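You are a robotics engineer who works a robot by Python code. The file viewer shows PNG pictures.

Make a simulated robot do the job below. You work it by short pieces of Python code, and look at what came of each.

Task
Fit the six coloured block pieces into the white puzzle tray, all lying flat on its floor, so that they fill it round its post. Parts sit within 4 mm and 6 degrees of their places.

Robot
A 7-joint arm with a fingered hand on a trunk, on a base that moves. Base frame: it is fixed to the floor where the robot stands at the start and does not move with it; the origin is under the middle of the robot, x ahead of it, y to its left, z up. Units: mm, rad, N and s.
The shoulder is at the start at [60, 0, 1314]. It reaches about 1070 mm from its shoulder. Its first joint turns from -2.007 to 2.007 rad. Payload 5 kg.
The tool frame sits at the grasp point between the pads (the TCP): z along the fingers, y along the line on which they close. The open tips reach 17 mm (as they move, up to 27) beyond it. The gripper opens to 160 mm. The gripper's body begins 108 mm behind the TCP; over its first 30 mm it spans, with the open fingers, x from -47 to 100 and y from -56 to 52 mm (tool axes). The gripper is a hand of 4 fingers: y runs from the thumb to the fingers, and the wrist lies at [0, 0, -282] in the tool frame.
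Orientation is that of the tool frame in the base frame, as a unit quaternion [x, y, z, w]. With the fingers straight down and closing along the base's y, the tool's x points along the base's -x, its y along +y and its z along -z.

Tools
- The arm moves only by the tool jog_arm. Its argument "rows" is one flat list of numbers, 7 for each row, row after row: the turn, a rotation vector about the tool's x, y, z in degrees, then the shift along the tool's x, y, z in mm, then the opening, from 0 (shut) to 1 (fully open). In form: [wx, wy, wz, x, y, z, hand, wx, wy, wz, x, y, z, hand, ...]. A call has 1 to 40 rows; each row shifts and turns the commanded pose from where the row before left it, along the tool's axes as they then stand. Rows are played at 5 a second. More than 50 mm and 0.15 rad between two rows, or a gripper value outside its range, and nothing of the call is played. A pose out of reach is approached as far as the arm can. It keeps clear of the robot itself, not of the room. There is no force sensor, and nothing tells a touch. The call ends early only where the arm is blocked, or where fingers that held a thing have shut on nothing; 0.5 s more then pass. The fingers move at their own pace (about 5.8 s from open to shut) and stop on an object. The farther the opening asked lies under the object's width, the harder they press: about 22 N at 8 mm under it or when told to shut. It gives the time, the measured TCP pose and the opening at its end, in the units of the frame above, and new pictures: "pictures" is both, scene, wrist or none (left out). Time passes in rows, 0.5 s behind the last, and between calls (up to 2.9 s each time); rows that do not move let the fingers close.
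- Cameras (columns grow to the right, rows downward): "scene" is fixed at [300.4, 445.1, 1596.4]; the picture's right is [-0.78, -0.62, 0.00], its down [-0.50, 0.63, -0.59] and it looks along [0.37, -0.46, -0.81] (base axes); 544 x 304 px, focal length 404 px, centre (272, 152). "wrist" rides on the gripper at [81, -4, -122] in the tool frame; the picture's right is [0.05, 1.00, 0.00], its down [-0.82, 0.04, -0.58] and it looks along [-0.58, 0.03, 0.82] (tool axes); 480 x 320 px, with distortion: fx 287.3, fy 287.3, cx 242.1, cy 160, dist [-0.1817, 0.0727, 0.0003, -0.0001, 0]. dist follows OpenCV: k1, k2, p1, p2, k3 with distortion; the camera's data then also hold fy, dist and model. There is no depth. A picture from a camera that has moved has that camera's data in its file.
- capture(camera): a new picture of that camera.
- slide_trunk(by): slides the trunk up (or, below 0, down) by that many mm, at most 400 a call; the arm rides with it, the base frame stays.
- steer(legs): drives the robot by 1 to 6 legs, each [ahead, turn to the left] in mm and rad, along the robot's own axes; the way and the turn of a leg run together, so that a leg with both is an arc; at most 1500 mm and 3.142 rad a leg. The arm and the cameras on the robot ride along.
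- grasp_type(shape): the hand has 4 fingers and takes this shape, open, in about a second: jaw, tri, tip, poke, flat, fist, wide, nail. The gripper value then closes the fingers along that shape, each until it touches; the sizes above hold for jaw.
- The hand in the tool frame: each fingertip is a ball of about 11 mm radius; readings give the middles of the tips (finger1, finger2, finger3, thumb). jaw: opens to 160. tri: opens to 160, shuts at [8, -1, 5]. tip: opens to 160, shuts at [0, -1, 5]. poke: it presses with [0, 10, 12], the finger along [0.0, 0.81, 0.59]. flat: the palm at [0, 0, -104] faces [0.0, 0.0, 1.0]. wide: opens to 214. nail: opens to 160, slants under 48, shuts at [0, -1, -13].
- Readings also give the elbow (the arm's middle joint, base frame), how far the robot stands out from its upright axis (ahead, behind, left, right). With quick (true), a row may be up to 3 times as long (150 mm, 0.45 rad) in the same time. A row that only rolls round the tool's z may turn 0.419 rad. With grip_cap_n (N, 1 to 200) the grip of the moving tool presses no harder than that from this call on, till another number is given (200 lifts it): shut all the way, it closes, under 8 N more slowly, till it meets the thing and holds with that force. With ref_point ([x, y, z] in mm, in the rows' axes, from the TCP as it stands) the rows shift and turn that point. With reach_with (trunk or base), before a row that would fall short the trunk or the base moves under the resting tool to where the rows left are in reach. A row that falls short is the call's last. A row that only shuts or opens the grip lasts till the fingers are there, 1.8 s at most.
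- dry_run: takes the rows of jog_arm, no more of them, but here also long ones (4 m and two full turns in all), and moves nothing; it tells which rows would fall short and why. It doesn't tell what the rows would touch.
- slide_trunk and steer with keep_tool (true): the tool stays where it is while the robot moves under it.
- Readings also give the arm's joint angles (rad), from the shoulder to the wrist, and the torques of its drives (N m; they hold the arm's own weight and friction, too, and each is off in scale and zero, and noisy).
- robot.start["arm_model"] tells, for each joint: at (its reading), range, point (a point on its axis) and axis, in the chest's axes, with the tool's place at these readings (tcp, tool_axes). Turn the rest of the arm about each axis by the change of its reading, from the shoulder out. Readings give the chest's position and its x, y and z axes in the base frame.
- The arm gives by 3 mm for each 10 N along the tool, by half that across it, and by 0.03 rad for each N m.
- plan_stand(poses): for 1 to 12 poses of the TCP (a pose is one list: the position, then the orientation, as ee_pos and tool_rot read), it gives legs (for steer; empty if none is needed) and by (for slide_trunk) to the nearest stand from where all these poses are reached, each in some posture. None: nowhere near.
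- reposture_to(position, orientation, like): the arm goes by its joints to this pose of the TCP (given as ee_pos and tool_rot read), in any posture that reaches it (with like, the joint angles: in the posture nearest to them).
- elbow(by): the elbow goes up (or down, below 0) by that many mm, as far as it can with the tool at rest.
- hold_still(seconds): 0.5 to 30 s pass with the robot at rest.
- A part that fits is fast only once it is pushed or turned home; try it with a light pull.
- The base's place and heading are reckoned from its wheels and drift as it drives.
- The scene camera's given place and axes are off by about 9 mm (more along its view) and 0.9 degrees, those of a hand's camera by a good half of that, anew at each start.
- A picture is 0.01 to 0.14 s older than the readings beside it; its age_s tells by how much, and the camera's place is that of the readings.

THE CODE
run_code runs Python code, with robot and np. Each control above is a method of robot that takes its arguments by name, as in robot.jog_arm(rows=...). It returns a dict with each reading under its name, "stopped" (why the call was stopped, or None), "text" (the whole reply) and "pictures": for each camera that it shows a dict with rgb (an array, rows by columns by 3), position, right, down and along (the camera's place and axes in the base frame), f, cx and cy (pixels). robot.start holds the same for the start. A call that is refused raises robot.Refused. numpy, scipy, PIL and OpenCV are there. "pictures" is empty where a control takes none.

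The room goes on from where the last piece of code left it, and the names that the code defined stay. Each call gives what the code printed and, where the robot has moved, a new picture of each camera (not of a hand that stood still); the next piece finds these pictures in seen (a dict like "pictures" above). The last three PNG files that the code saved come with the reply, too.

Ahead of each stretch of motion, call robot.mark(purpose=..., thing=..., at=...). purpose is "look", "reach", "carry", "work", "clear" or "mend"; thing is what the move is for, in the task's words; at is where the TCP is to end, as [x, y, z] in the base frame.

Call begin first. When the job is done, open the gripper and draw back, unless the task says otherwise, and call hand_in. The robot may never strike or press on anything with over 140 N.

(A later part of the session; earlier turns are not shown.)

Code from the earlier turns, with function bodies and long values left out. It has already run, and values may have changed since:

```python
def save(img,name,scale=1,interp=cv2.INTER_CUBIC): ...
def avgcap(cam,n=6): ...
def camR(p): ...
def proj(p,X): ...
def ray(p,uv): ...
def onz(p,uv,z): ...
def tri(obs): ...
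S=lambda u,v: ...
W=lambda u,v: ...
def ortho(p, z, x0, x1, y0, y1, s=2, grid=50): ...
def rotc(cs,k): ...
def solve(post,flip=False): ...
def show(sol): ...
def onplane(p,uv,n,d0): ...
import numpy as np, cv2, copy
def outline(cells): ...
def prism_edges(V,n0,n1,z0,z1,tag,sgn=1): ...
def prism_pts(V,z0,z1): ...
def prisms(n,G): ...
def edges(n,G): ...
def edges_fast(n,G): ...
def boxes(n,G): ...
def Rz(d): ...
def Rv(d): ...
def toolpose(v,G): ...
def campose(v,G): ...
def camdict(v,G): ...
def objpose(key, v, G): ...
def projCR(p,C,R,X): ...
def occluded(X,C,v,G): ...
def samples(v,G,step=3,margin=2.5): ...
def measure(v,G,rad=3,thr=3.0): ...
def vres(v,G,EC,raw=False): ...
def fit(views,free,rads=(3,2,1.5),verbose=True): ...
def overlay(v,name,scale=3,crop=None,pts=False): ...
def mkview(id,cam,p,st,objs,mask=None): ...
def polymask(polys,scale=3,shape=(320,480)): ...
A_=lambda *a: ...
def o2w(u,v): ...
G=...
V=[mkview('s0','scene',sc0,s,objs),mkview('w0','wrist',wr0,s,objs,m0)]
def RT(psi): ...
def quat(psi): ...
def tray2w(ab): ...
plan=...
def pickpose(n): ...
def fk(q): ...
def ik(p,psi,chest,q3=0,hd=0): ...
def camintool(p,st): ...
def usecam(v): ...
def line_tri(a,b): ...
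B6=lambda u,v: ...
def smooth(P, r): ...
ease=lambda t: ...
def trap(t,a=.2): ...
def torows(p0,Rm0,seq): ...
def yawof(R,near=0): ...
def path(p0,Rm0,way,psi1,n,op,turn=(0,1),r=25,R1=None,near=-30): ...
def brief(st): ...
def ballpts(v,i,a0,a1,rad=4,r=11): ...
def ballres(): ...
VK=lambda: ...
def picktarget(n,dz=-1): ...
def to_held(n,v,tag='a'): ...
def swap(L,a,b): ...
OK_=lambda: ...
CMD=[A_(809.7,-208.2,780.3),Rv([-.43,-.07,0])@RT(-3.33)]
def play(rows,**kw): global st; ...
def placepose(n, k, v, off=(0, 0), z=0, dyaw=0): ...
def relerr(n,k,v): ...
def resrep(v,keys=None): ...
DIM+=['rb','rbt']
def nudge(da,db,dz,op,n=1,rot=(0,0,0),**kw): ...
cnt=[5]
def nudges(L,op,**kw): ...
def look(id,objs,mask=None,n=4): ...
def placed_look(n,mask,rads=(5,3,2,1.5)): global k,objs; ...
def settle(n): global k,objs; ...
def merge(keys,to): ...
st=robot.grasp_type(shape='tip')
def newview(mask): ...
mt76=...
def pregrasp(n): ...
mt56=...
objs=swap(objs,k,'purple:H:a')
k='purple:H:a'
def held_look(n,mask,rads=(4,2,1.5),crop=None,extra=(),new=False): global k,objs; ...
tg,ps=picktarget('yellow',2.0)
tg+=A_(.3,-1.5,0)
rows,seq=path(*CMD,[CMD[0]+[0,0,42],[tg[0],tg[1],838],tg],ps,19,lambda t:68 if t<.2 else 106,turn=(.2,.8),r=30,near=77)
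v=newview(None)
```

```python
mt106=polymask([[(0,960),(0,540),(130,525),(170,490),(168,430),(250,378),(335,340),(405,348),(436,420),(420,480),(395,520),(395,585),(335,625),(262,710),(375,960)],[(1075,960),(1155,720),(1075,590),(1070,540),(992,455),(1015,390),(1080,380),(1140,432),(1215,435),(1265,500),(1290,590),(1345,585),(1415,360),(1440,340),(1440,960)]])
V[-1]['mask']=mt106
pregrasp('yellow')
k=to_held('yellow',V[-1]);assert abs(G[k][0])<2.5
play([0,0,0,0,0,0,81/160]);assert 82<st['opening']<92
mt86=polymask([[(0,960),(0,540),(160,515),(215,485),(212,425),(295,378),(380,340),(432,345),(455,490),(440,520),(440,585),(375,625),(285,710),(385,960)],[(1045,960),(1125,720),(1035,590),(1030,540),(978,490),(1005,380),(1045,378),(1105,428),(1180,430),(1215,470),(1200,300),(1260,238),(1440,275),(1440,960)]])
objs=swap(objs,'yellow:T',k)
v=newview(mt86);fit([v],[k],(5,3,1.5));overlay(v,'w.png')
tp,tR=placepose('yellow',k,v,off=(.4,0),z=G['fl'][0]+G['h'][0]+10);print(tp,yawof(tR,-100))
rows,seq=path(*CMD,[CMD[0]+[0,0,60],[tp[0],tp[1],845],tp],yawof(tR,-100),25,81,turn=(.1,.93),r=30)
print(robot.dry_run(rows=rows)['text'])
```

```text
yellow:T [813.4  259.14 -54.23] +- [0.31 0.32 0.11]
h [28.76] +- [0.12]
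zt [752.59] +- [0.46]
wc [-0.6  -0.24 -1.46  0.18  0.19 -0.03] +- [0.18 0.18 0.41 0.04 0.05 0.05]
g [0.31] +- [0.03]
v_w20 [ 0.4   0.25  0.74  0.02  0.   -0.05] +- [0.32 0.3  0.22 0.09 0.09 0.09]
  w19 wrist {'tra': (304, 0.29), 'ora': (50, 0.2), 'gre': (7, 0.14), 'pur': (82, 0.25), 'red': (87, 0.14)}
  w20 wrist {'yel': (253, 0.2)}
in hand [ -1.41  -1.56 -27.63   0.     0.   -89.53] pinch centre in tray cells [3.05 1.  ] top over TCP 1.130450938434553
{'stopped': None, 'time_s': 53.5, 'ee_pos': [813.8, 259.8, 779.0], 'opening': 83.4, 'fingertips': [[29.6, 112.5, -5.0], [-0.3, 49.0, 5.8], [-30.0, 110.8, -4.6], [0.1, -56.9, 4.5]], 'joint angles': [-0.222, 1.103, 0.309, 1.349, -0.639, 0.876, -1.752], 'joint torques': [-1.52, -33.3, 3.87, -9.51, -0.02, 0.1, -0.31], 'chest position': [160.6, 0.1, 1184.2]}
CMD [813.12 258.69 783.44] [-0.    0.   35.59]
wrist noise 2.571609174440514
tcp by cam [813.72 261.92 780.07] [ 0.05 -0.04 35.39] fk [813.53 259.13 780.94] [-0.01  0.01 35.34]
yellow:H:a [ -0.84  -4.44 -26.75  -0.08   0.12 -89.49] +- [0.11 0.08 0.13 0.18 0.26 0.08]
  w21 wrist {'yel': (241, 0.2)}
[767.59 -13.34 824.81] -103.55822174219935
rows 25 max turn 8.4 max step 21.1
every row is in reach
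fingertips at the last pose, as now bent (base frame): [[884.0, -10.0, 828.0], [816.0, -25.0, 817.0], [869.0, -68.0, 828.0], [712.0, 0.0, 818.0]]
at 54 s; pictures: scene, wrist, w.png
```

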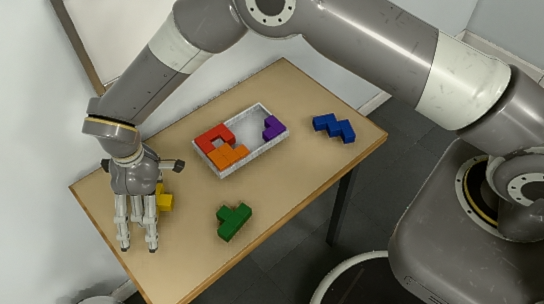

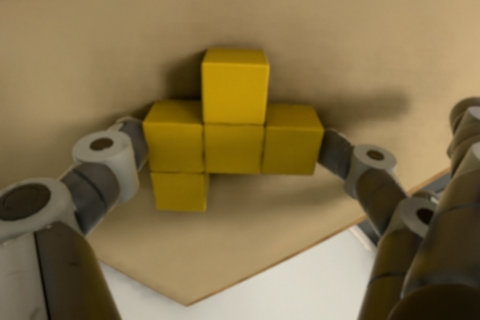

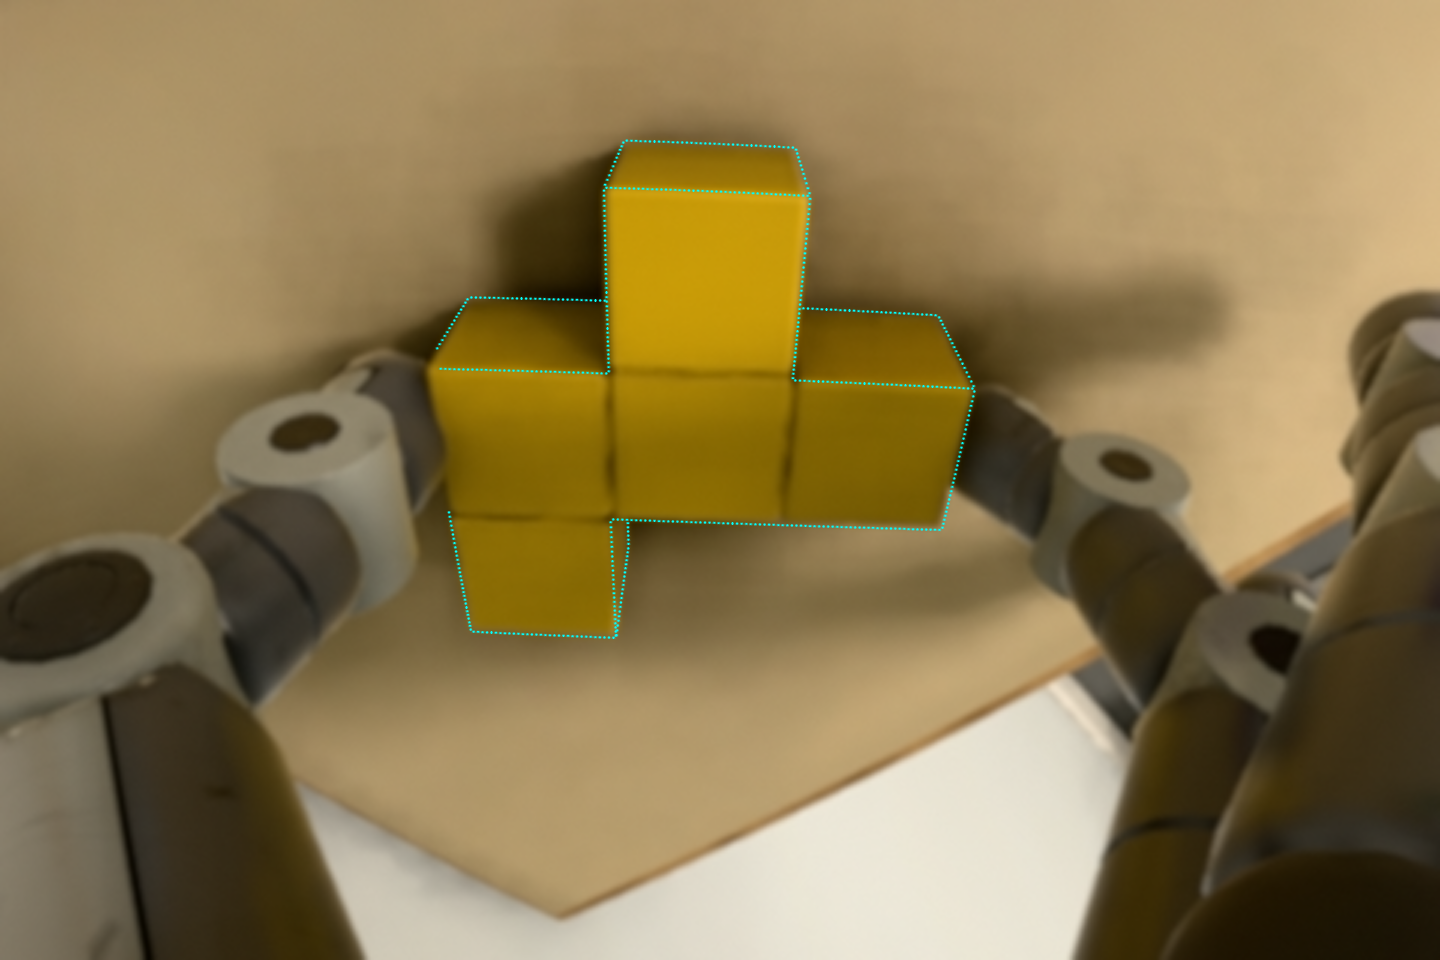

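```python
robot.mark(purpose='carry',thing='yellow block piece',at=[float(tp[0]),float(tp[1]),797.])
play(rows)
held_look('yellow',mt86,(7,4,2,1.5))
```

```text
{'stopped': None, 'time_s': 59.0, 'ee_pos': [768.3, -14.9, 822.5], 'opening': 97.1, 'fingertips': [[29.6, 94.7, 3.0], [-0.3, 49.0, 5.8], [-29.8, 94.2, 4.7], [0.1, -57.9, 3.3]], 'joint angles': [-0.124, 0.827, -0.18, 1.778, 0.087, 0.646, -0.152], 'joint torques': [-1.06, -28.8, -2.29, -8.7, -0.06, -0.05, -0.31], 'chest position': [160.5, -0.0, 1184.5]}
CMD [767.59 -13.34 824.81] [  -0.      0.   -103.56]
wrist noise 3.484846444498614
tcp by cam [767.7  -13.06 822.37] [   0.13   -0.04 -103.46] fk [768.08 -13.01 823.14] [   0.12    0.06 -103.39]
yellow:H:w22 [ -0.84  -4.36 -25.86  -1.17   0.15 -89.16] +- [0.13 0.11 0.16 0.23 0.32 0.08]
v_w22 [ 1.35 -0.02  0.03 -0.16 -0.03 -0.04] +- [0.09 0.09 0.13 0.05 0.06 0.03]
  w22 wrist {'tra': (163, 0.26), 'yel': (230, 0.36), 'ora': (33, 0.2), 'pur': (52, 0.24), 'red': (85, 0.27), 'blu': (56, 0.34)}
change in hand [-0.    0.08  0.89 -1.1   0.03  0.33]
yellow in tray: da,db,z [ 0.31  1.96 44.24] rot [-0.98  0.08  0.43]
with the old grip, residual 0.6
yellow in tray: da,db,z [ 0.32  1.88 43.35] rot [0.12 0.04 0.11]
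tcp [769.38 -13.68 822.7 ]
at 59 s; pictures: scene, wrist, w.png
```

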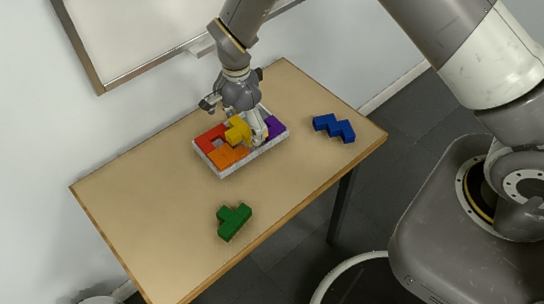

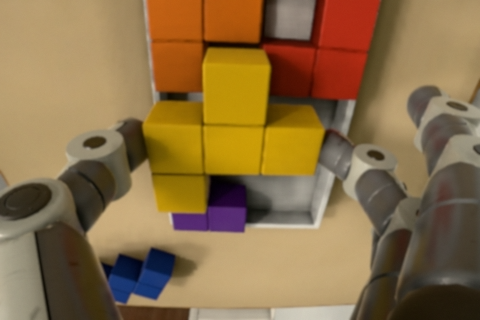

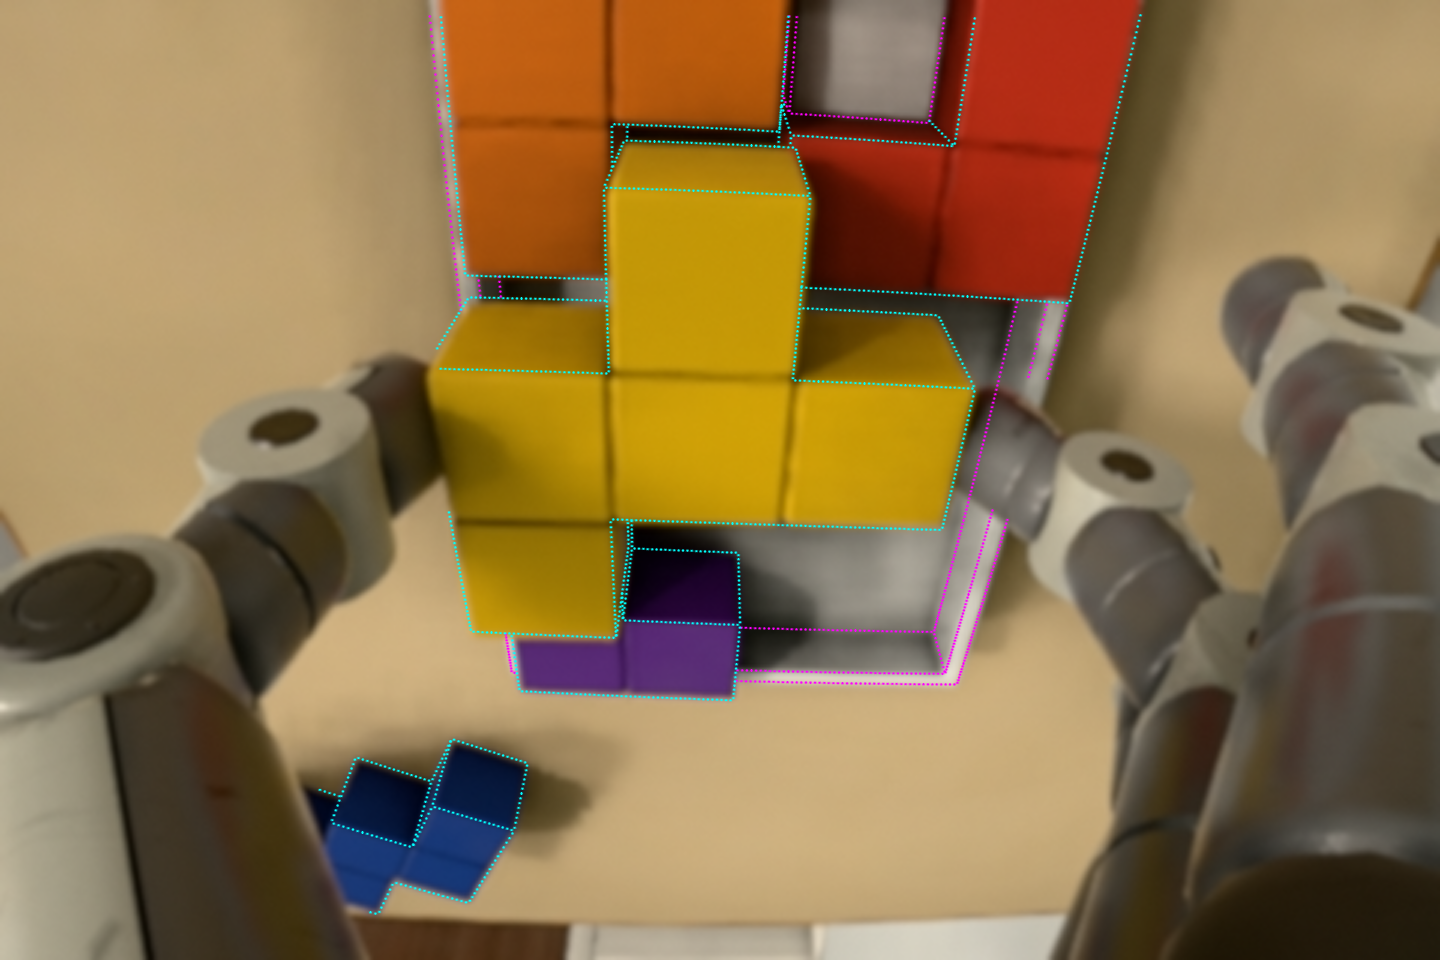

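```python
def adopt(n):
    global k,objs
    v=V[-1];k2=n+':H:'+v['id'];G[k2]=v['alt'].copy();objs=swap(objs,k,k2);v['objs']=list(objs);k=k2
adopt('yellow')
fit(V,OK_()+DIM+VK(),(2,1.5),verbose=DIM+['tray:T',k,'orange:F','red:F','purple:F','blue:T','v_w22'])
relerr('yellow',k,V[-1]);resrep(V[-1],['tray','yellow','red','orange','purple'])
def gaps(key,v,z=None):
    # side gaps between a piece (its bottom outline) and walls / placed pieces, in the tray frame
    tp_,tR_=objpose(v['tray'],v,G)
    def poly(q):
        P,Q=objpose(q,v,G);Vv=prisms(q.split(':')[0],G)[0][0];return ((np.c_[Vv,np.zeros(len(Vv))]@Q.T+P-tp_)@tR_)[:,:2]
    A=poly(key);O={q.split(':')[0]:poly(q) for q in v['objs'] if q.endswith(':F') and q!=key};O['wall']=prisms('tray',G)[1][0][::-1]
    res={}
    for i in range(len(A)):
        a,b=A[i],A[(i+1)%len(A)];d=(b-a)/np.linalg.norm(b-a);n=A_(d[1],-d[0]);L=np.linalg.norm(b-a)
        for nm,B in O.items():
            for j in range(len(B)):
                p,q=B[j],B[(j+1)%len(B)]
                if (q-p)@d>-.9*np.linalg.norm(q-p):continue
                s0,s1=(q-a)@d,(p-a)@d;lo,hi=max(s0,0),min(s1,L)
                if hi-lo<5:continue
                g=np.interp([lo,hi],[s0,s1],[(q-a)@n,(p-a)@n]).min()
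                if abs(g)<10:
                    dn=('+' if n[np.abs(n).argmax()]>0 else '-')+'ab'[np.abs(n).argmax()];res.setdefault(dn,[]).append((nm,round(float(g),2)))
    for q in sorted(res):print(q,res[q])
gaps(k,V[-1]);overlay(V[-1],'w.png',5,(130,0,390,245),pts=True)
```

```text
tray:T [ 778.04  -14.47 -103.09] +- [0.18 0.18 0.06]
blue:T [ 602.61 -188.44  -37.41] +- [0.27 0.26 0.13]
red:F [-59.89  45.76 270.2 ] +- [0.08 0.06 0.06]
orange:F [-59.75 -45.41 179.86] +- [0.1  0.09 0.11]
purple:F [ 90.48 -45.77  -0.36] +- [0.15 0.11 0.26]
yellow:H:w22 [ -0.86  -4.31 -25.82  -1.17   0.18 -89.18] +- [0.21 0.16 0.44 0.23 0.33 0.1 ]
c [29.93] +- [0.02]
h [28.74] +- [0.11]
H [24.08] +- [0.15]
t [4.62] +- [0.07]
pH [25.16] +- [0.23]
zt [752.63] +- [0.45]
sc [ 2.04  2.54  5.74 -0.05 -0.09  0.66] +- [2.4  2.   2.05 0.13 0.14 0.08]
wc [-0.56 -0.2  -1.47  0.17  0.19 -0.01] +- [0.17 0.17 0.4  0.03 0.05 0.05]
g [0.32] +- [0.03]
e [0.98] +- [0.07]
pg [1.73] +- [0.1]
fl [6.74] +- [0.12]
br [10.99] +- [0.16]
rb [1.12] +- [0.12]
rbt [0.09] +- [0.19]
v_w22 [ 1.15 -0.15 -0.04 -0.13 -0.03 -0.  ] +- [0.25 0.28 0.21 0.06 0.07 0.04]
  w21 wrist {'yel': (240, 0.21)}
  w22 wrist {'tra': (165, 0.26), 'yel': (230, 0.38), 'ora': (33, 0.15), 'pur': (51, 0.2), 'red': (86, 0.23), 'blu': (56, 0.32)}
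yellow in tray: da,db,z [ 0.5   1.96 44.16] rot [-0.98  0.14  0.49]
tray:T [(0, 'outtop', 25, -0.05), (3, 'outtop', 22, -0.41), (6, 'outtop', 32, -0.07), (12, 'intop', 3, -0.34), (15, 'intop', 22, 0.07), (18, 'intop', 30, 0.49), (24, 'posttop', 8, 0.57), (27, 'posttop', 13, 0.28), (30, 'posttop', 10, -0.18)]
yellow:H:w22 [(0, 'ptop', 18, -0.42), (1, 'pbot', 14, -0.04), (2, 'pver', 8, -0.45), (3, 'ptop', 19, 0.17), (6, 'ptop', 21, -0.43), (7, 'pbot', 17, -0.54), (8, 'pver', 4, 0.32), (9, 'ptop', 19, 0.02), (11, 'pver', 1, -0.08), (12, 'ptop', 16, -0.92), (13, 'pbot', 15, -0.48), (15, 'ptop', 15, 0.25), (17, 'pver', 2, 0.81), (18, 'ptop', 14, -0.2), (21, 'ptop', 3, 0.72), (24, 'ptop', 34, -0.17), (27, 'ptop', 10, 0.62)]
orange:F [(0, 'ptop', 1, 1.37), (1, 'pbot', 2, 0.12), (3, 'ptop', 16, -0.02), (15, 'ptop', 14, -0.21)]
purple:F [(0, 'ptop', 1, 0.66), (3, 'ptop', 22, 0.07), (6, 'ptop', 7, -0.04), (9, 'ptop', 11, -0.3), (10, 'pbot', 4, -0.06), (11, 'pver', 6, 0.27)]
red:F [(9, 'ptop', 12, -0.54), (12, 'ptop', 15, -0.36), (14, 'pver', 2, 1.37), (18, 'ptop', 28, -0.1), (21, 'ptop', 29, 0.03)]
+a [('purple', 0.36)]
+b [('red', -0.17)]
-a [('red', 0.72), ('orange', 0.8), ('orange', 1.14)]
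-b [('orange', 2.77), ('wall', 3.14)]
at 59 s; pictures: w.png
```

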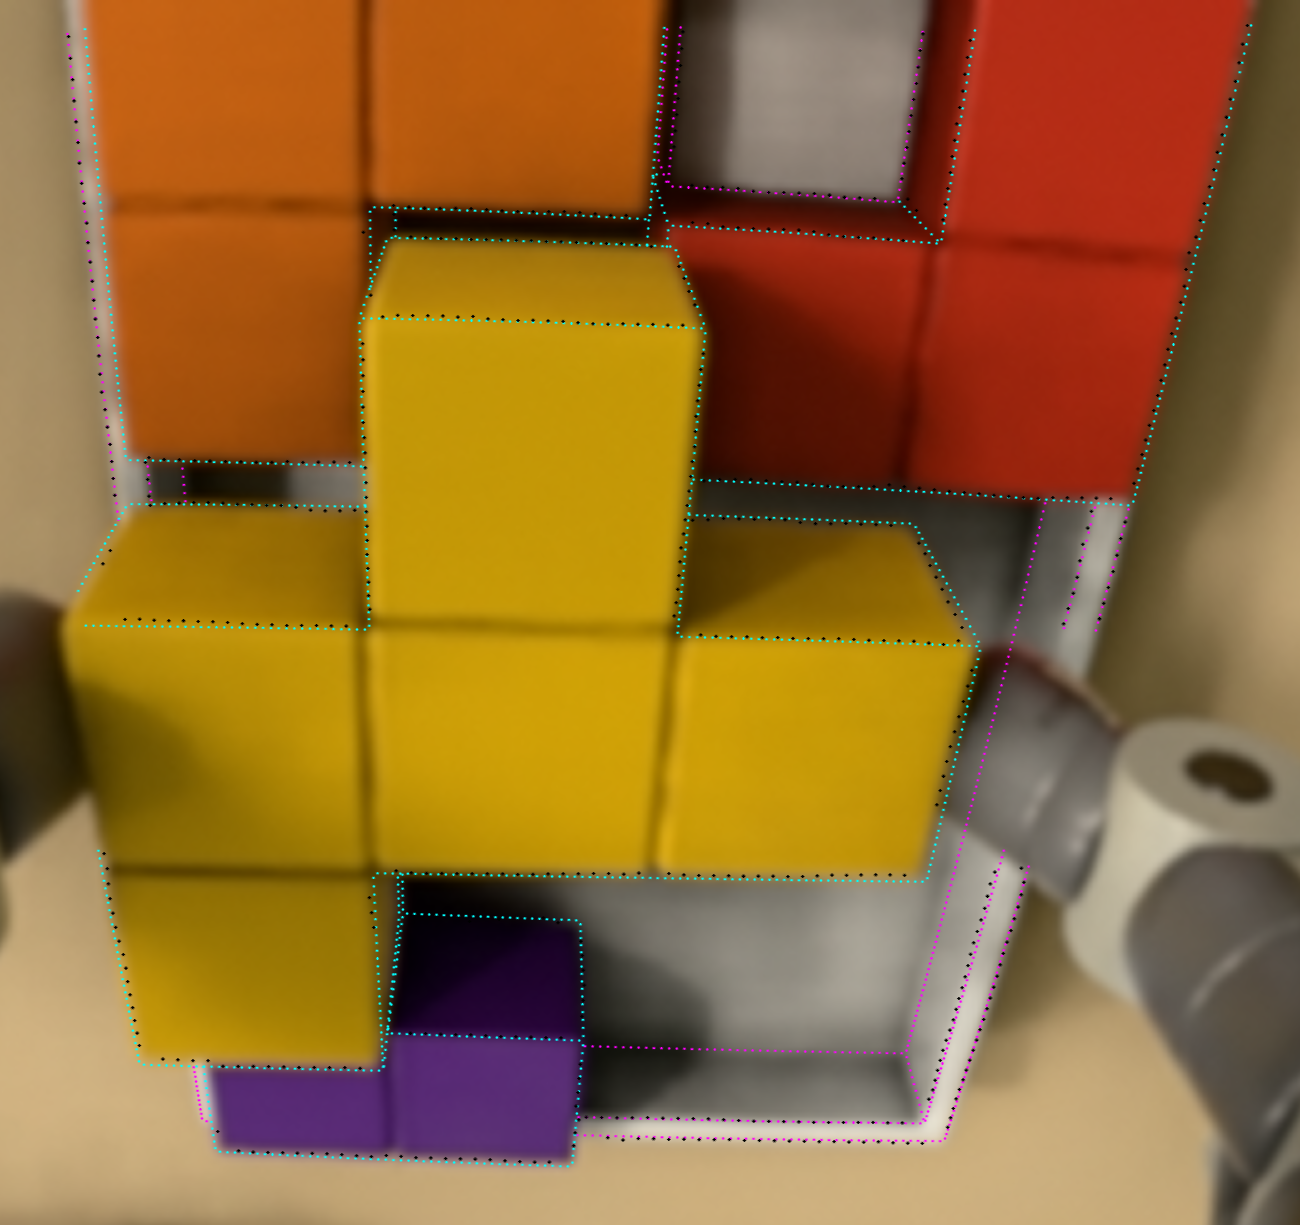

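```python
nudges([(0,-.9,-3,0,0,-.25),(0,-.6,-3,0,0,-.2)],81)
held_look('yellow',mt86,crop=(120,0,400,255));gaps(k,V[-1])
```

```text
{'stopped': None, 'time_s': 59.7, 'ee_pos': [766.0, -12.3, 816.0], 'opening': 97.1, 'fingertips': [[29.6, 94.7, 3.0], [-0.3, 49.0, 5.8], [-29.8, 94.2, 4.7], [0.1, -57.9, 3.3]], 'joint angles': [-0.124, 0.836, -0.178, 1.784, 0.098, 0.628, -0.141], 'joint torques': [-1.43, -29.71, -1.93, -8.25, -0.07, -0.09, -0.32], 'chest position': [160.5, 0.1, 1184.5]}
CMD [766.13 -13.   818.81] [  -0.      0.   -104.01]
wrist noise 5.77244773413456
tcp by cam [766.32 -12.46 815.26] [   0.14   -0.11 -104.  ] fk [765.62 -12.31 816.76] [   0.15    0.07 -104.01]
yellow:H:w23 [ -0.44  -4.49 -26.17  -1.62   0.42 -89.09] +- [0.16 0.1  0.15 0.23 0.34 0.08]
v_w23 [ 1.62 -0.96  0.34 -0.05 -0.04  0.1 ] +- [0.08 0.09 0.12 0.06 0.06 0.03]
  w23 wrist {'tra': (166, 0.25), 'yel': (194, 0.29), 'ora': (13, 0.5), 'pur': (54, 0.13), 'red': (74, 0.19), 'blu': (55, 0.28)}
change in hand [ 0.41 -0.18 -0.35 -0.45  0.24  0.09]
yellow in tray: da,db,z [ 0.75  0.12 37.54] rot [-1.47  0.39  0.11]
with the old grip, residual 0.34
yellow in tray: da,db,z [ 0.34  0.3  37.88] rot [-1.02  0.14  0.01]
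tcp [767.6  -13.31 816.35]
+a [('purple', 0.87)]
+b [('red', 1.26)]
-a [('red', 0.84), ('orange', 0.75), ('orange', 0.84)]
-b [('orange', 1.48), ('wall', 1.6)]
at 60 s; pictures: scene, wrist, w.png
```

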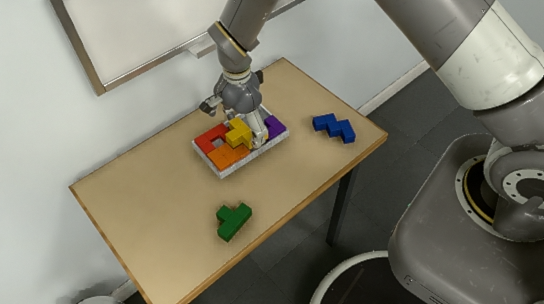

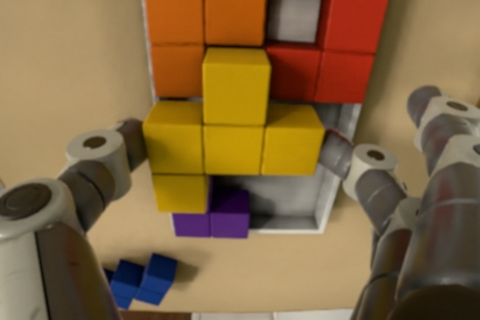

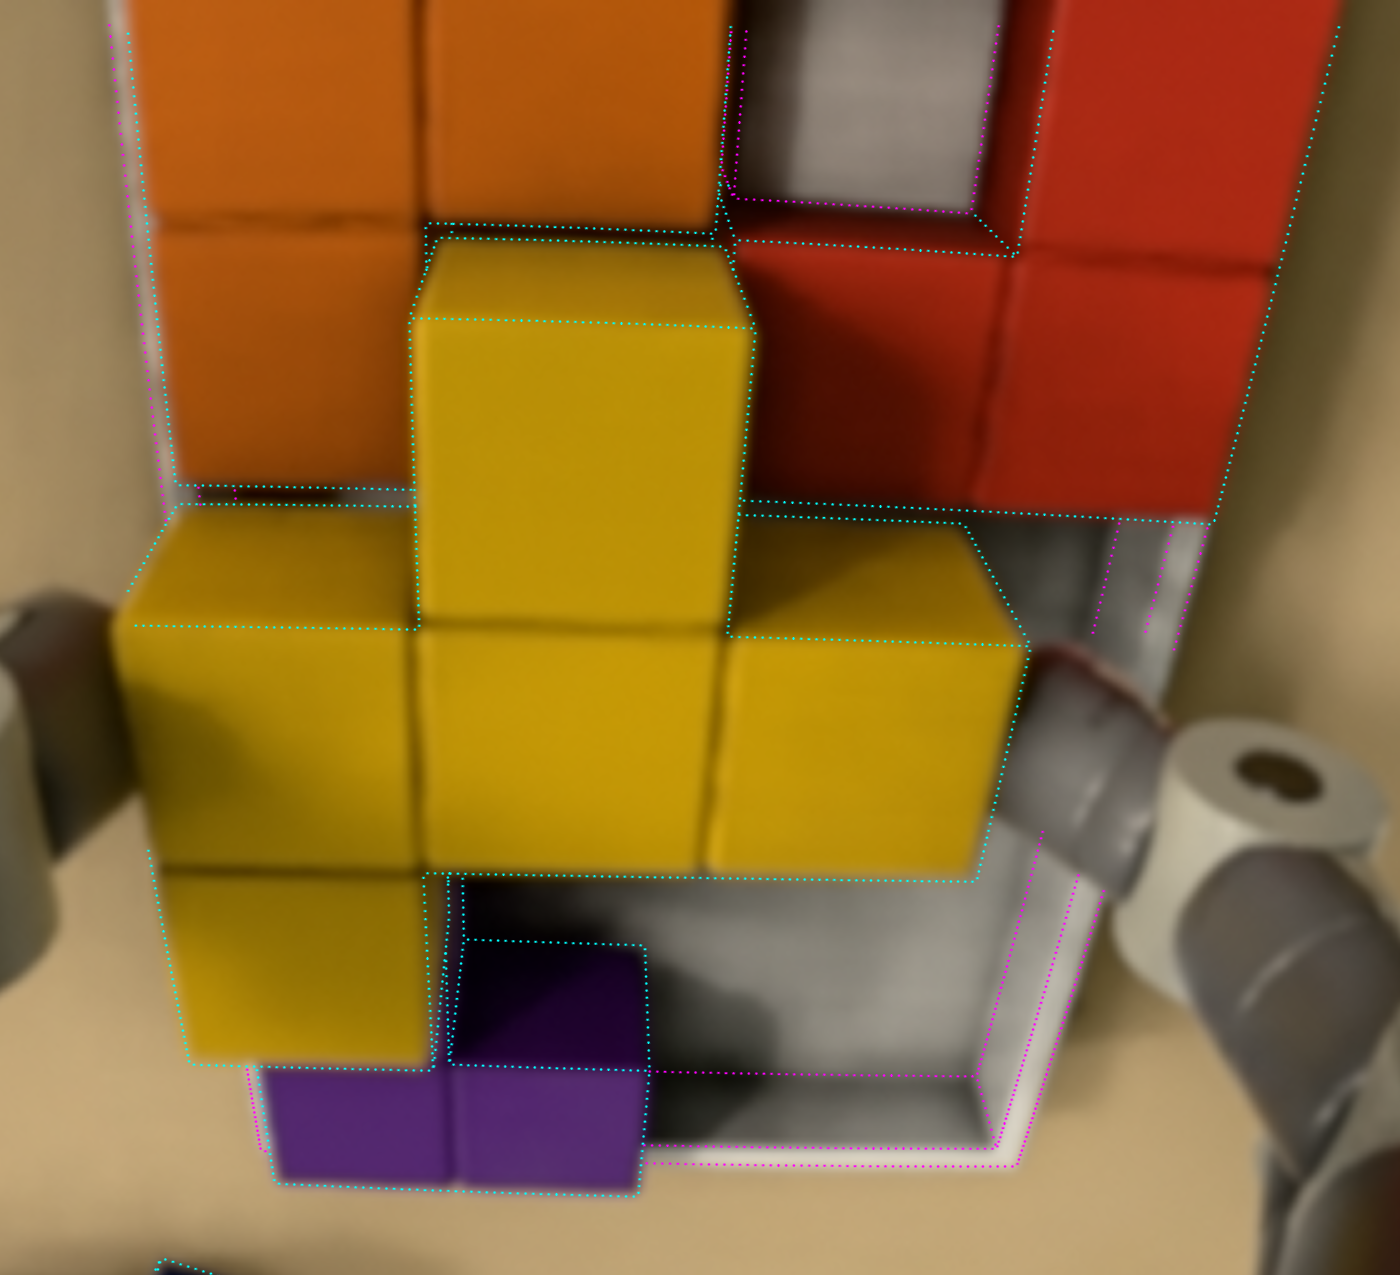

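```python
nudges([(0,0,-2.5),(0,0,-3.5),(0,0,-2.5)],81)
d,w=held_look('yellow',mt86,crop=(120,0,400,255));gaps(k,V[-1])
ok=np.abs(V[-1]['alt']-G[k]).max()<1.2 and abs(d[0]-.3)<.9 and -.8<d[1]<1.3
print('ok',ok)
if ok:
    dz=17.3-d[2];db=-.9-d[1]
    nudges([(0,0,dz*.3),(0,0,dz*.35),(0,db*.5,dz*.25),(0,db*.5,dz*.1)],81)
    d,w=held_look('yellow',mt86,crop=(110,0,410,275));gaps(k,V[-1])
```

```text
{'stopped': None, 'time_s': 60.6, 'ee_pos': [766.0, -13.2, 807.2], 'opening': 97.1, 'fingertips': [[29.6, 94.7, 3.0], [-0.3, 49.0, 5.8], [-29.8, 94.2, 4.7], [0.1, -57.9, 3.3]], 'joint angles': [-0.119, 0.853, -0.173, 1.777, 0.103, 0.616, -0.141], 'joint torques': [-1.49, -29.92, -2.15, -8.12, -0.11, -0.08, -0.28], 'chest position': [160.6, -0.0, 1184.5]}
CMD [766.13 -13.   810.31] [  -0.      0.   -104.01]
wrist noise 2.4460396665128554
tcp by cam [767.08 -12.23 808.5 ] [   0.05   -0.07 -103.98] fk [766.3  -12.87 808.85] [   0.13    0.09 -103.96]
yellow:H:w24 [ -0.41  -4.61 -26.22  -2.02   0.56 -89.05] +- [0.16 0.1  0.16 0.23 0.33 0.08]
v_w24 [ 1.47 -0.82  0.2  -0.01 -0.03  0.07] +- [0.07 0.08 0.11 0.05 0.06 0.03]
  w24 wrist {'tra': (173, 0.25), 'yel': (165, 0.21), 'ora': (17, 0.2), 'pur': (54, 0.16), 'red': (95, 0.22), 'blu': (51, 0.22)}
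change in hand [ 0.45 -0.3  -0.4  -0.85  0.38  0.12]
yellow in tray: da,db,z [ 0.96  0.35 29.53] rot [-1.92  0.6   0.14]
with the old grip, residual 0.34
yellow in tray: da,db,z [ 0.51  0.66 29.92] rot [-1.08  0.2   0.01]
tcp [767.93 -13.59 808.38]
+a [('purple', 0.71)]
+b [('red', 0.9)]
-a [('red', 1.01), ('orange', 0.92), ('orange', 1.01)]
-b [('orange', 1.84), ('wall', 1.96)]
ok True
{'stopped': None, 'time_s': 61.8, 'ee_pos': [764.6, -12.6, 794.7], 'opening': 97.8, 'fingertips': [[29.6, 94.7, 3.0], [-0.3, 49.0, 5.8], [-29.8, 94.2, 4.7], [-0.2, -57.3, 3.8]], 'joint angles': [-0.115, 0.876, -0.166, 1.775, 0.115, 0.588, -0.136], 'joint torques': [-1.66, -28.59, -1.66, -6.28, -0.02, 0.61, -0.16], 'chest position': [160.7, -0.0, 1184.5]}
CMD [764.61 -12.65 797.69] [  -0.      0.   -104.01]
wrist noise 1.3151997066745986
tcp by cam [765.94 -12.58 796.01] [   0.2    0.  -103.9] fk [765.34 -12.35 796.44] [   0.26    0.1  -104.  ]
yellow:H:w25 [  0.18  -4.42 -26.41  -1.78  -0.83 -88.97] +- [0.24 0.12 0.22 0.29 0.43 0.09]
v_w25 [ 1.34 -0.38 -0.21  0.08 -0.01  0.2 ] +- [0.06 0.07 0.1  0.05 0.06 0.03]
  w25 wrist {'tra': (172, 0.21), 'yel': (152, 0.26), 'ora': (33, 0.72), 'pur': (61, 0.15), 'red': (106, 0.23), 'blu': (35, 0.25)}
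change in hand [ 1.03 -0.11 -0.58 -0.61 -1.01  0.21]
yellow in tray: da,db,z [ 1.12 -0.84 16.46] rot [-1.61 -0.72  0.37]
with the old grip, residual 0.64
yellow in tray: da,db,z [ 0.09 -0.72 17.04] rot [-0.99  0.28  0.16]
tcp [766.64 -12.89 795.51]
+a [('purple', 1.0)]
+b [('red', 2.4)]
-a [('red', 0.55), ('orange', 0.47), ('orange', 0.62)]
-b [('orange', 0.34), ('wall', 0.54)]
at 62 s; pictures: scene, wrist, w.png
```

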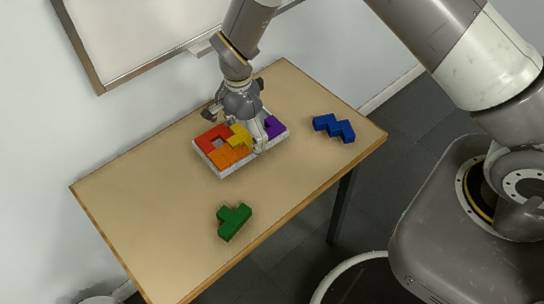

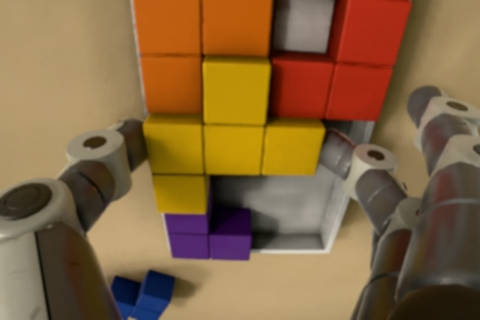

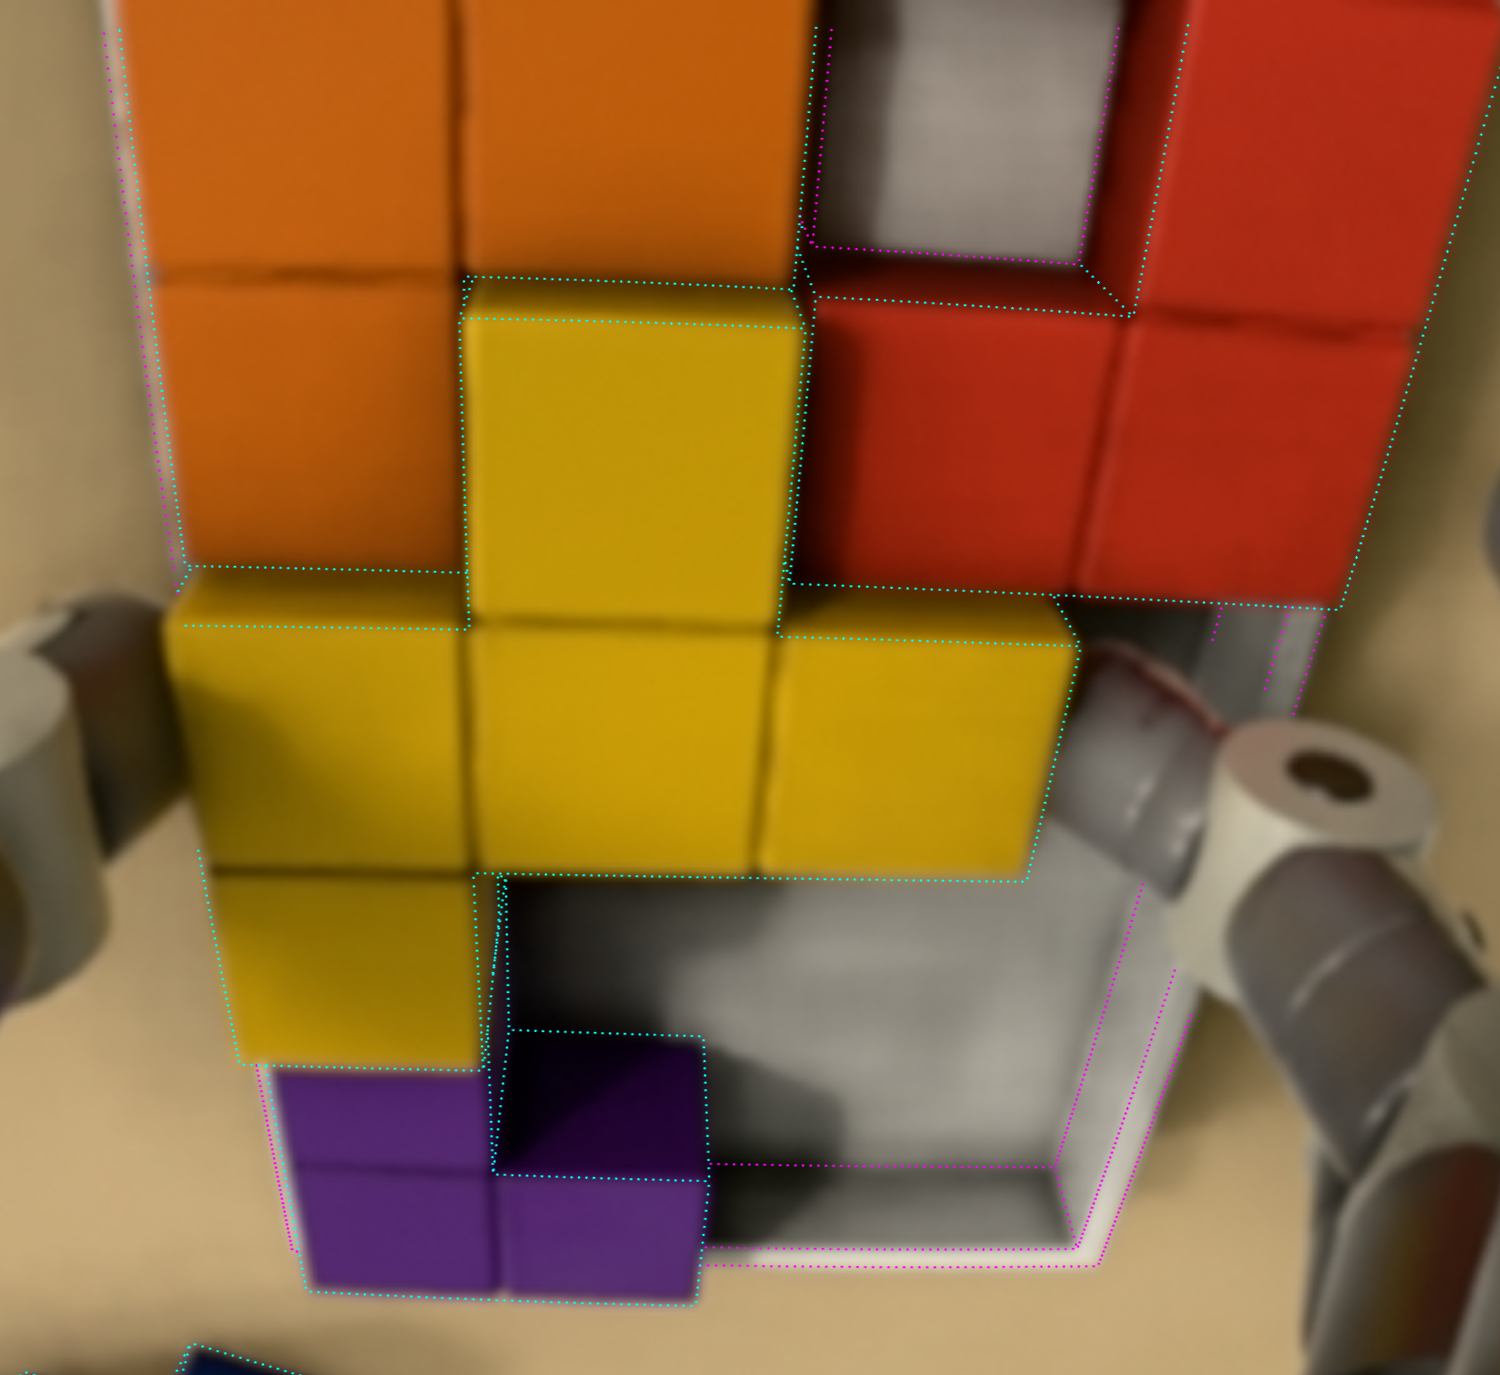

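```python
robot.mark(purpose='clear',thing='yellow block piece',at=[766,-13,796])
play([0,0,0,0,0,0,100/160])
V[-1]['skip']=[k]
placed_look('yellow',mt86|mt106)
```

```text
{'stopped': None, 'time_s': 62.4, 'ee_pos': [764.4, -12.4, 794.2], 'opening': 101.4, 'fingertips': [[29.6, 94.7, 3.0], [0.8, 51.7, 7.0], [-29.8, 94.2, 4.7], [-0.1, -58.5, 3.8]], 'joint angles': [-0.115, 0.88, -0.166, 1.773, 0.115, 0.59, -0.136], 'joint torques': [-1.65, -29.79, -1.71, -7.76, -0.18, 0.09, -0.22], 'chest position': [160.5, -0.0, 1184.5]}
CMD [764.61 -12.65 797.69] [  -0.      0.   -104.01]
wrist noise 4.765834786472063
tcp by cam [764.43 -12.34 795.55] [   0.18   -0.1  -104.05] fk [764.43 -12.26 794.84] [   0.07    0.06 -104.03]
yellow:X:w26 [ -1.82 -15.9    7.13  -0.7    7.36 271.04] +- [1.02 0.25 0.73 0.33 2.65 0.25]
v_w26 [ 1.65 -0.06 -0.32  0.02 -0.08  0.18] +- [0.06 0.08 0.09 0.05 0.06 0.03]
  w26 wrist {'tra': (184, 0.21), 'yel': (62, 0.11), 'ora': (2, 0.54), 'pur': (60, 0.13), 'red': (103, 0.17), 'blu': (35, 0.18)}
yellow in tray: da,db,z [-1.82 -0.94  7.13] rot [-0.63  7.37  1.04]
at 62 s; pictures: scene, wrist, w.png
```

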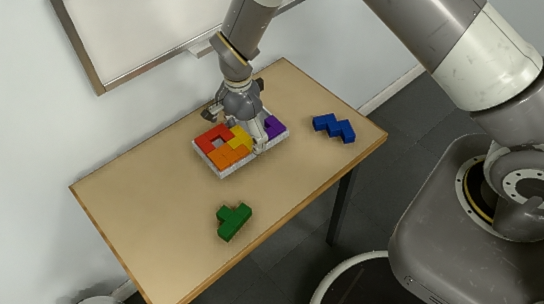

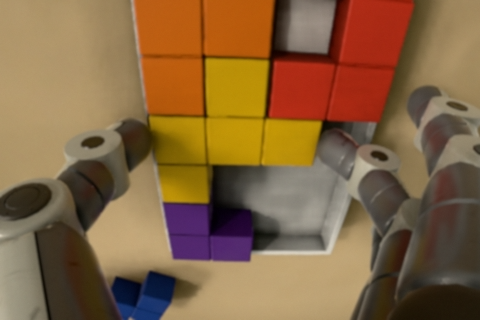

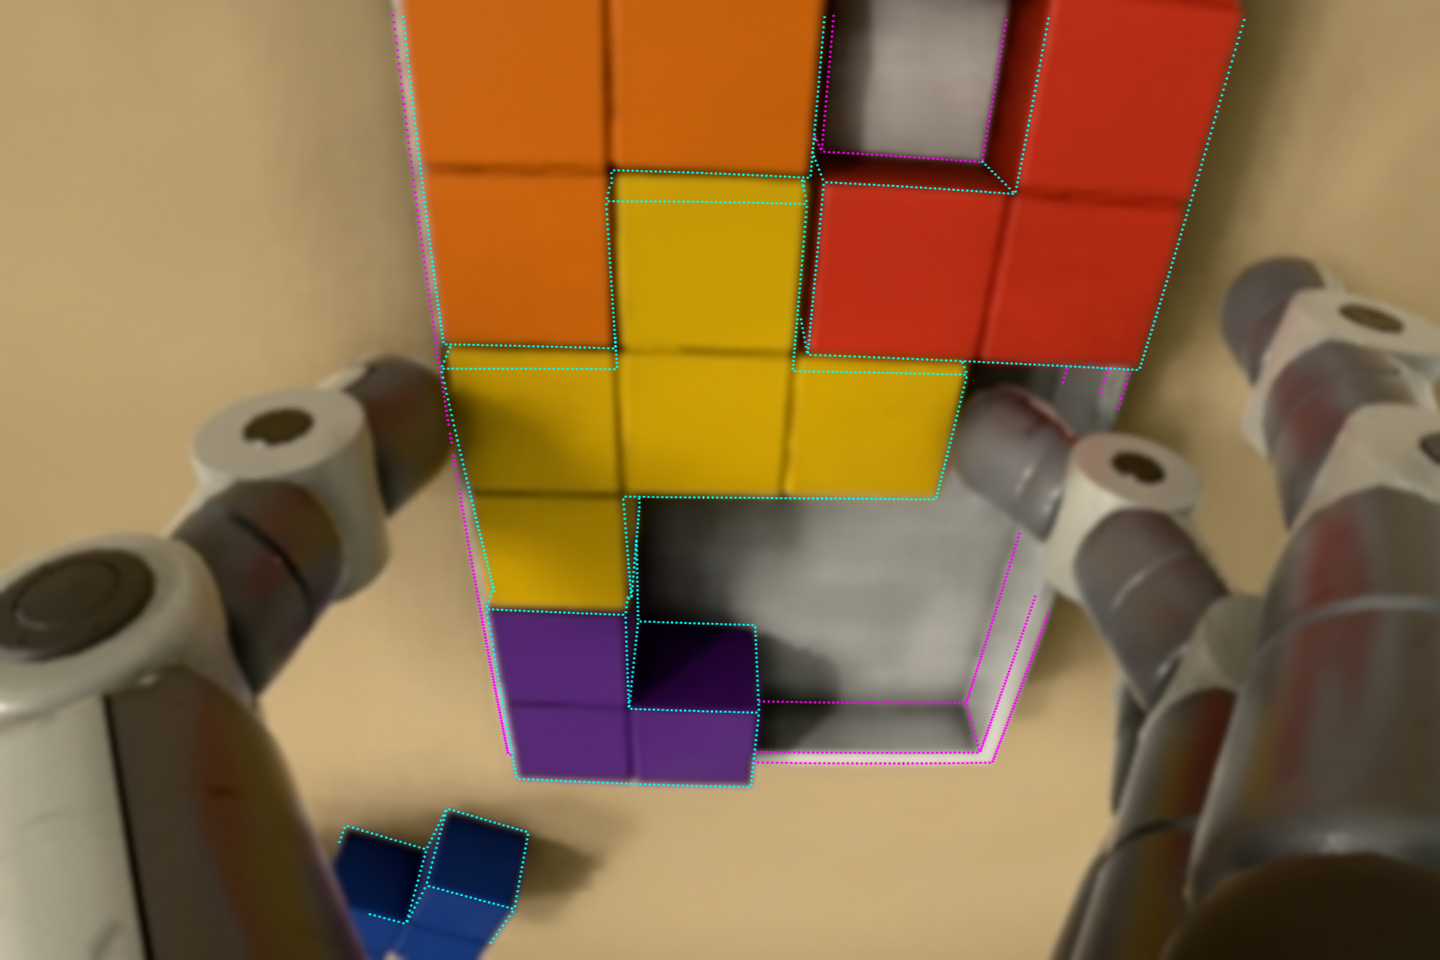

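```python
G[k]=A_(0,-15.8,6.7,0,0,270);settle('yellow')
fit(V[-1:],['yellow:F'],(3,2,1.5));resrep(V[-1],['yellow'])
p=avgcap('wrist',3);v=dict(V[-1]);v['p']=p;overlay(v,'w.png')
```

```text
yellow:F [  0.33 -15.5  270.91] +- [0.1  0.11 0.21]
  w26 wrist {'tra': (184, 0.21), 'yel': (69, 0.32), 'pur': (60, 0.15), 'red': (103, 0.15), 'blu': (35, 0.2)}
yellow:F [(3, 'ptop', 13, -0.63), (21, 'ptop', 4, 0.88), (22, 'pbot', 3, 0.2), (23, 'pver', 1, -0.05), (24, 'ptop', 34, 0.02), (27, 'ptop', 14, 0.27)]
wrist noise 2.906583836393124
at 62 s; pictures: w.png
```

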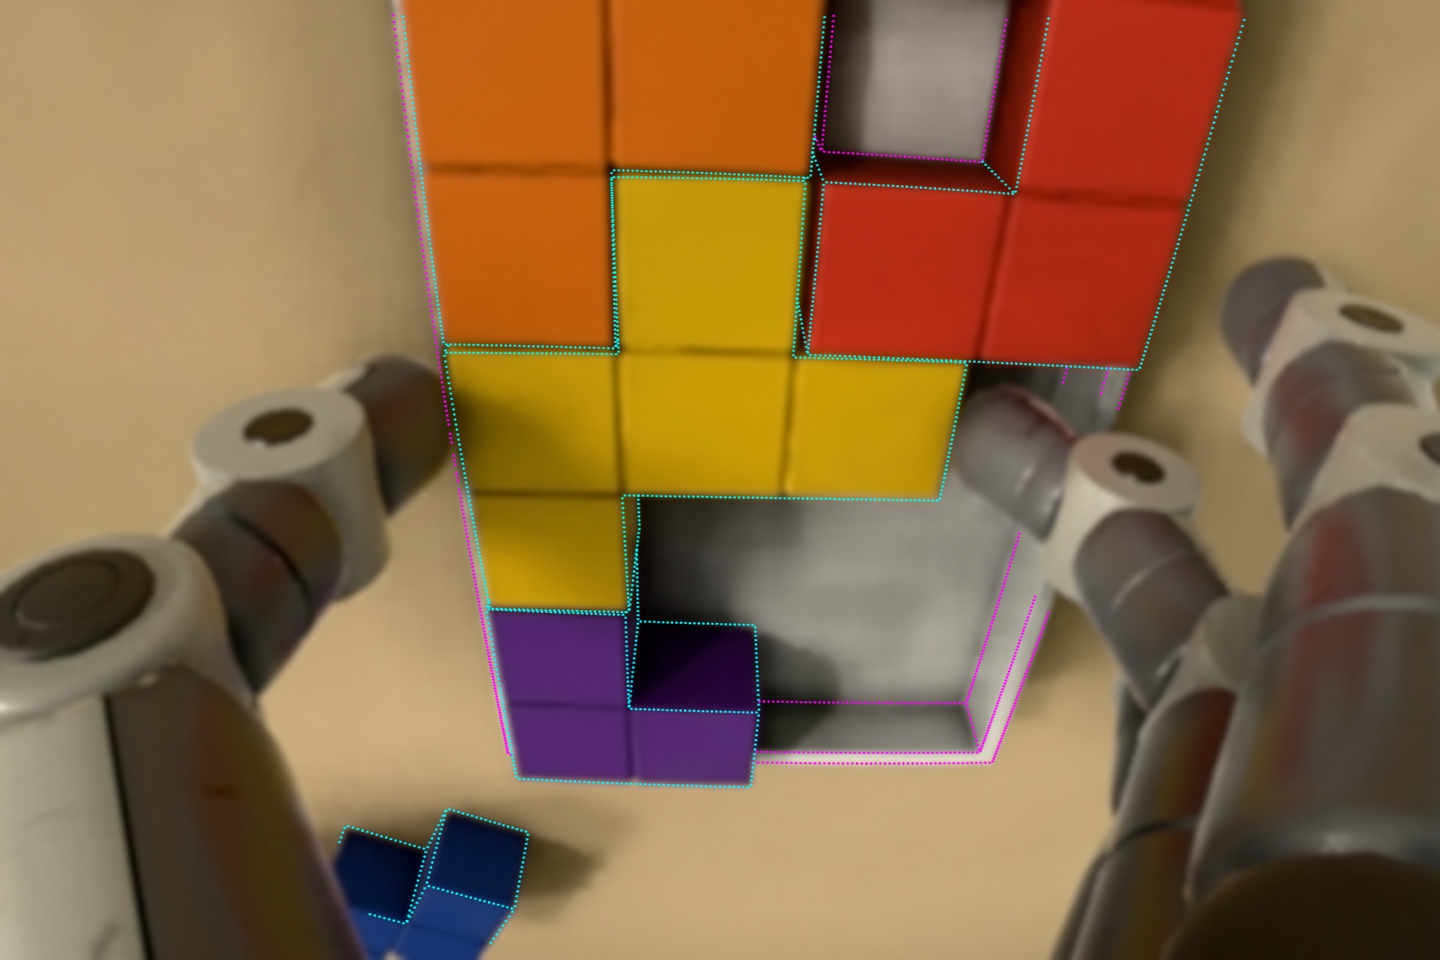

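```python
for v in V:
    if 'cmd' in v: print(v['id'],round(yawof(v['cmd'][1])),v['cmd'][0],toolpose(v,G)[0]-v['cmd'][0])
plan['blue']=((5.5,2.0),0,2)
TILT=Rv([-5,0,0])
tg,ps=picktarget('blue',27);tg+=A_(.5,0,0);print(tg,ps)
rows,seq=path(*CMD,[CMD[0]+[0,0,42],[tg[0],tg[1],838],tg],ps,27,lambda t:108 if t<.25 else 74,turn=(.12,1),r=25,near=-100,R1=RT(ps)@TILT)
rows=[0,0,0,0,0,0,108/160]+rows
print(robot.dry_run(rows=rows)['text'])
print([np.round(q[0],0).tolist()+[round(yawof(q[1]),1)] for q in seq[:9]])
```

```text
w7 -103 [835.21  34.69 797.91] [ 1.   -0.68 -1.58]
w8 -103 [835.21  34.69 795.91] [ 1.28 -0.88  0.07]
w9 -82 [606.02 -15.94 781.98] [ 1.86 -0.34 -0.81]
w10 77 [759.14  52.81 822.11] [-0.76  0.1  -1.8 ]
w11 77 [762.16  52.12 808.61] [-1.34  0.35 -1.91]
w12 77 [762.53  52.86 798.61] [ 0.15  0.16 -2.43]
w13 77 [761.36  53.13 798.61] [-0.64  0.36 -2.98]
w14 77 [749.36  79.13 842.61] [-1.42 -0.15 -2.41]
w15 76 [676.12 301.35 782.11] [-1.82  2.36 -2.52]
w16 76 [676.99 298.56 782.11] [-0.56  0.42 -2.77]
w17 77 [730.74 -88.85 811.57] [-0.43  0.54 -1.9 ]
w18 77 [727.56 -90.17 798.37] [-0.45  0.58 -2.37]
w19 77 [727.56 -90.17 798.37] [-0.74  0.73 -2.57]
w20 36 [813.12 258.69 783.44] [ 0.52  2.41 -3.2 ]
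w21 36 [813.12 258.69 783.44] [ 0.56  1.59 -3.43]
w22 -104 [767.59 -13.34 824.81] [ 1.59 -0.46 -2.18]
w23 -104 [766.13 -13.   818.81] [ 1.47 -0.31 -2.46]
w24 -104 [766.13 -13.   810.31] [ 1.8  -0.59 -1.93]
w25 -104 [764.61 -12.65 797.69] [ 2.03 -0.24 -2.18]
w26 -104 [764.61 -12.65 797.69] [ 1.46  0.25 -3.14]
[ 614.05 -196.8   808.36] 52.58703022677372
rows 27 max turn 8.2 max step 16.9
every row is in reach
fingertips at the last pose, as now bent (base frame): [[520.0, -162.0, 810.0], [573.0, -164.0, 804.0], [557.0, -115.0, 809.0], [660.0, -231.0, 797.0]]
[[765.0, -13.0, 799.0, np.float64(-104.0)], [765.0, -13.0, 802.0, np.float64(-104.0)], [765.0, -13.0, 806.0, np.float64(-104.0)], [765.0, -13.0, 813.0, np.float64(-103.5)], [764.0, -13.0, 822.0, np.float64(-101.3)], [762.0, -16.0, 831.0, np.float64(-97.4)], [756.0, -23.0, 838.0, np.float64(-91.8)], [748.0, -33.0, 840.0, np.float64(-84.4)], [739.0, -44.0, 839.0, np.float64(-76.1)]]
at 62 s; pictures: scene, wrist
```

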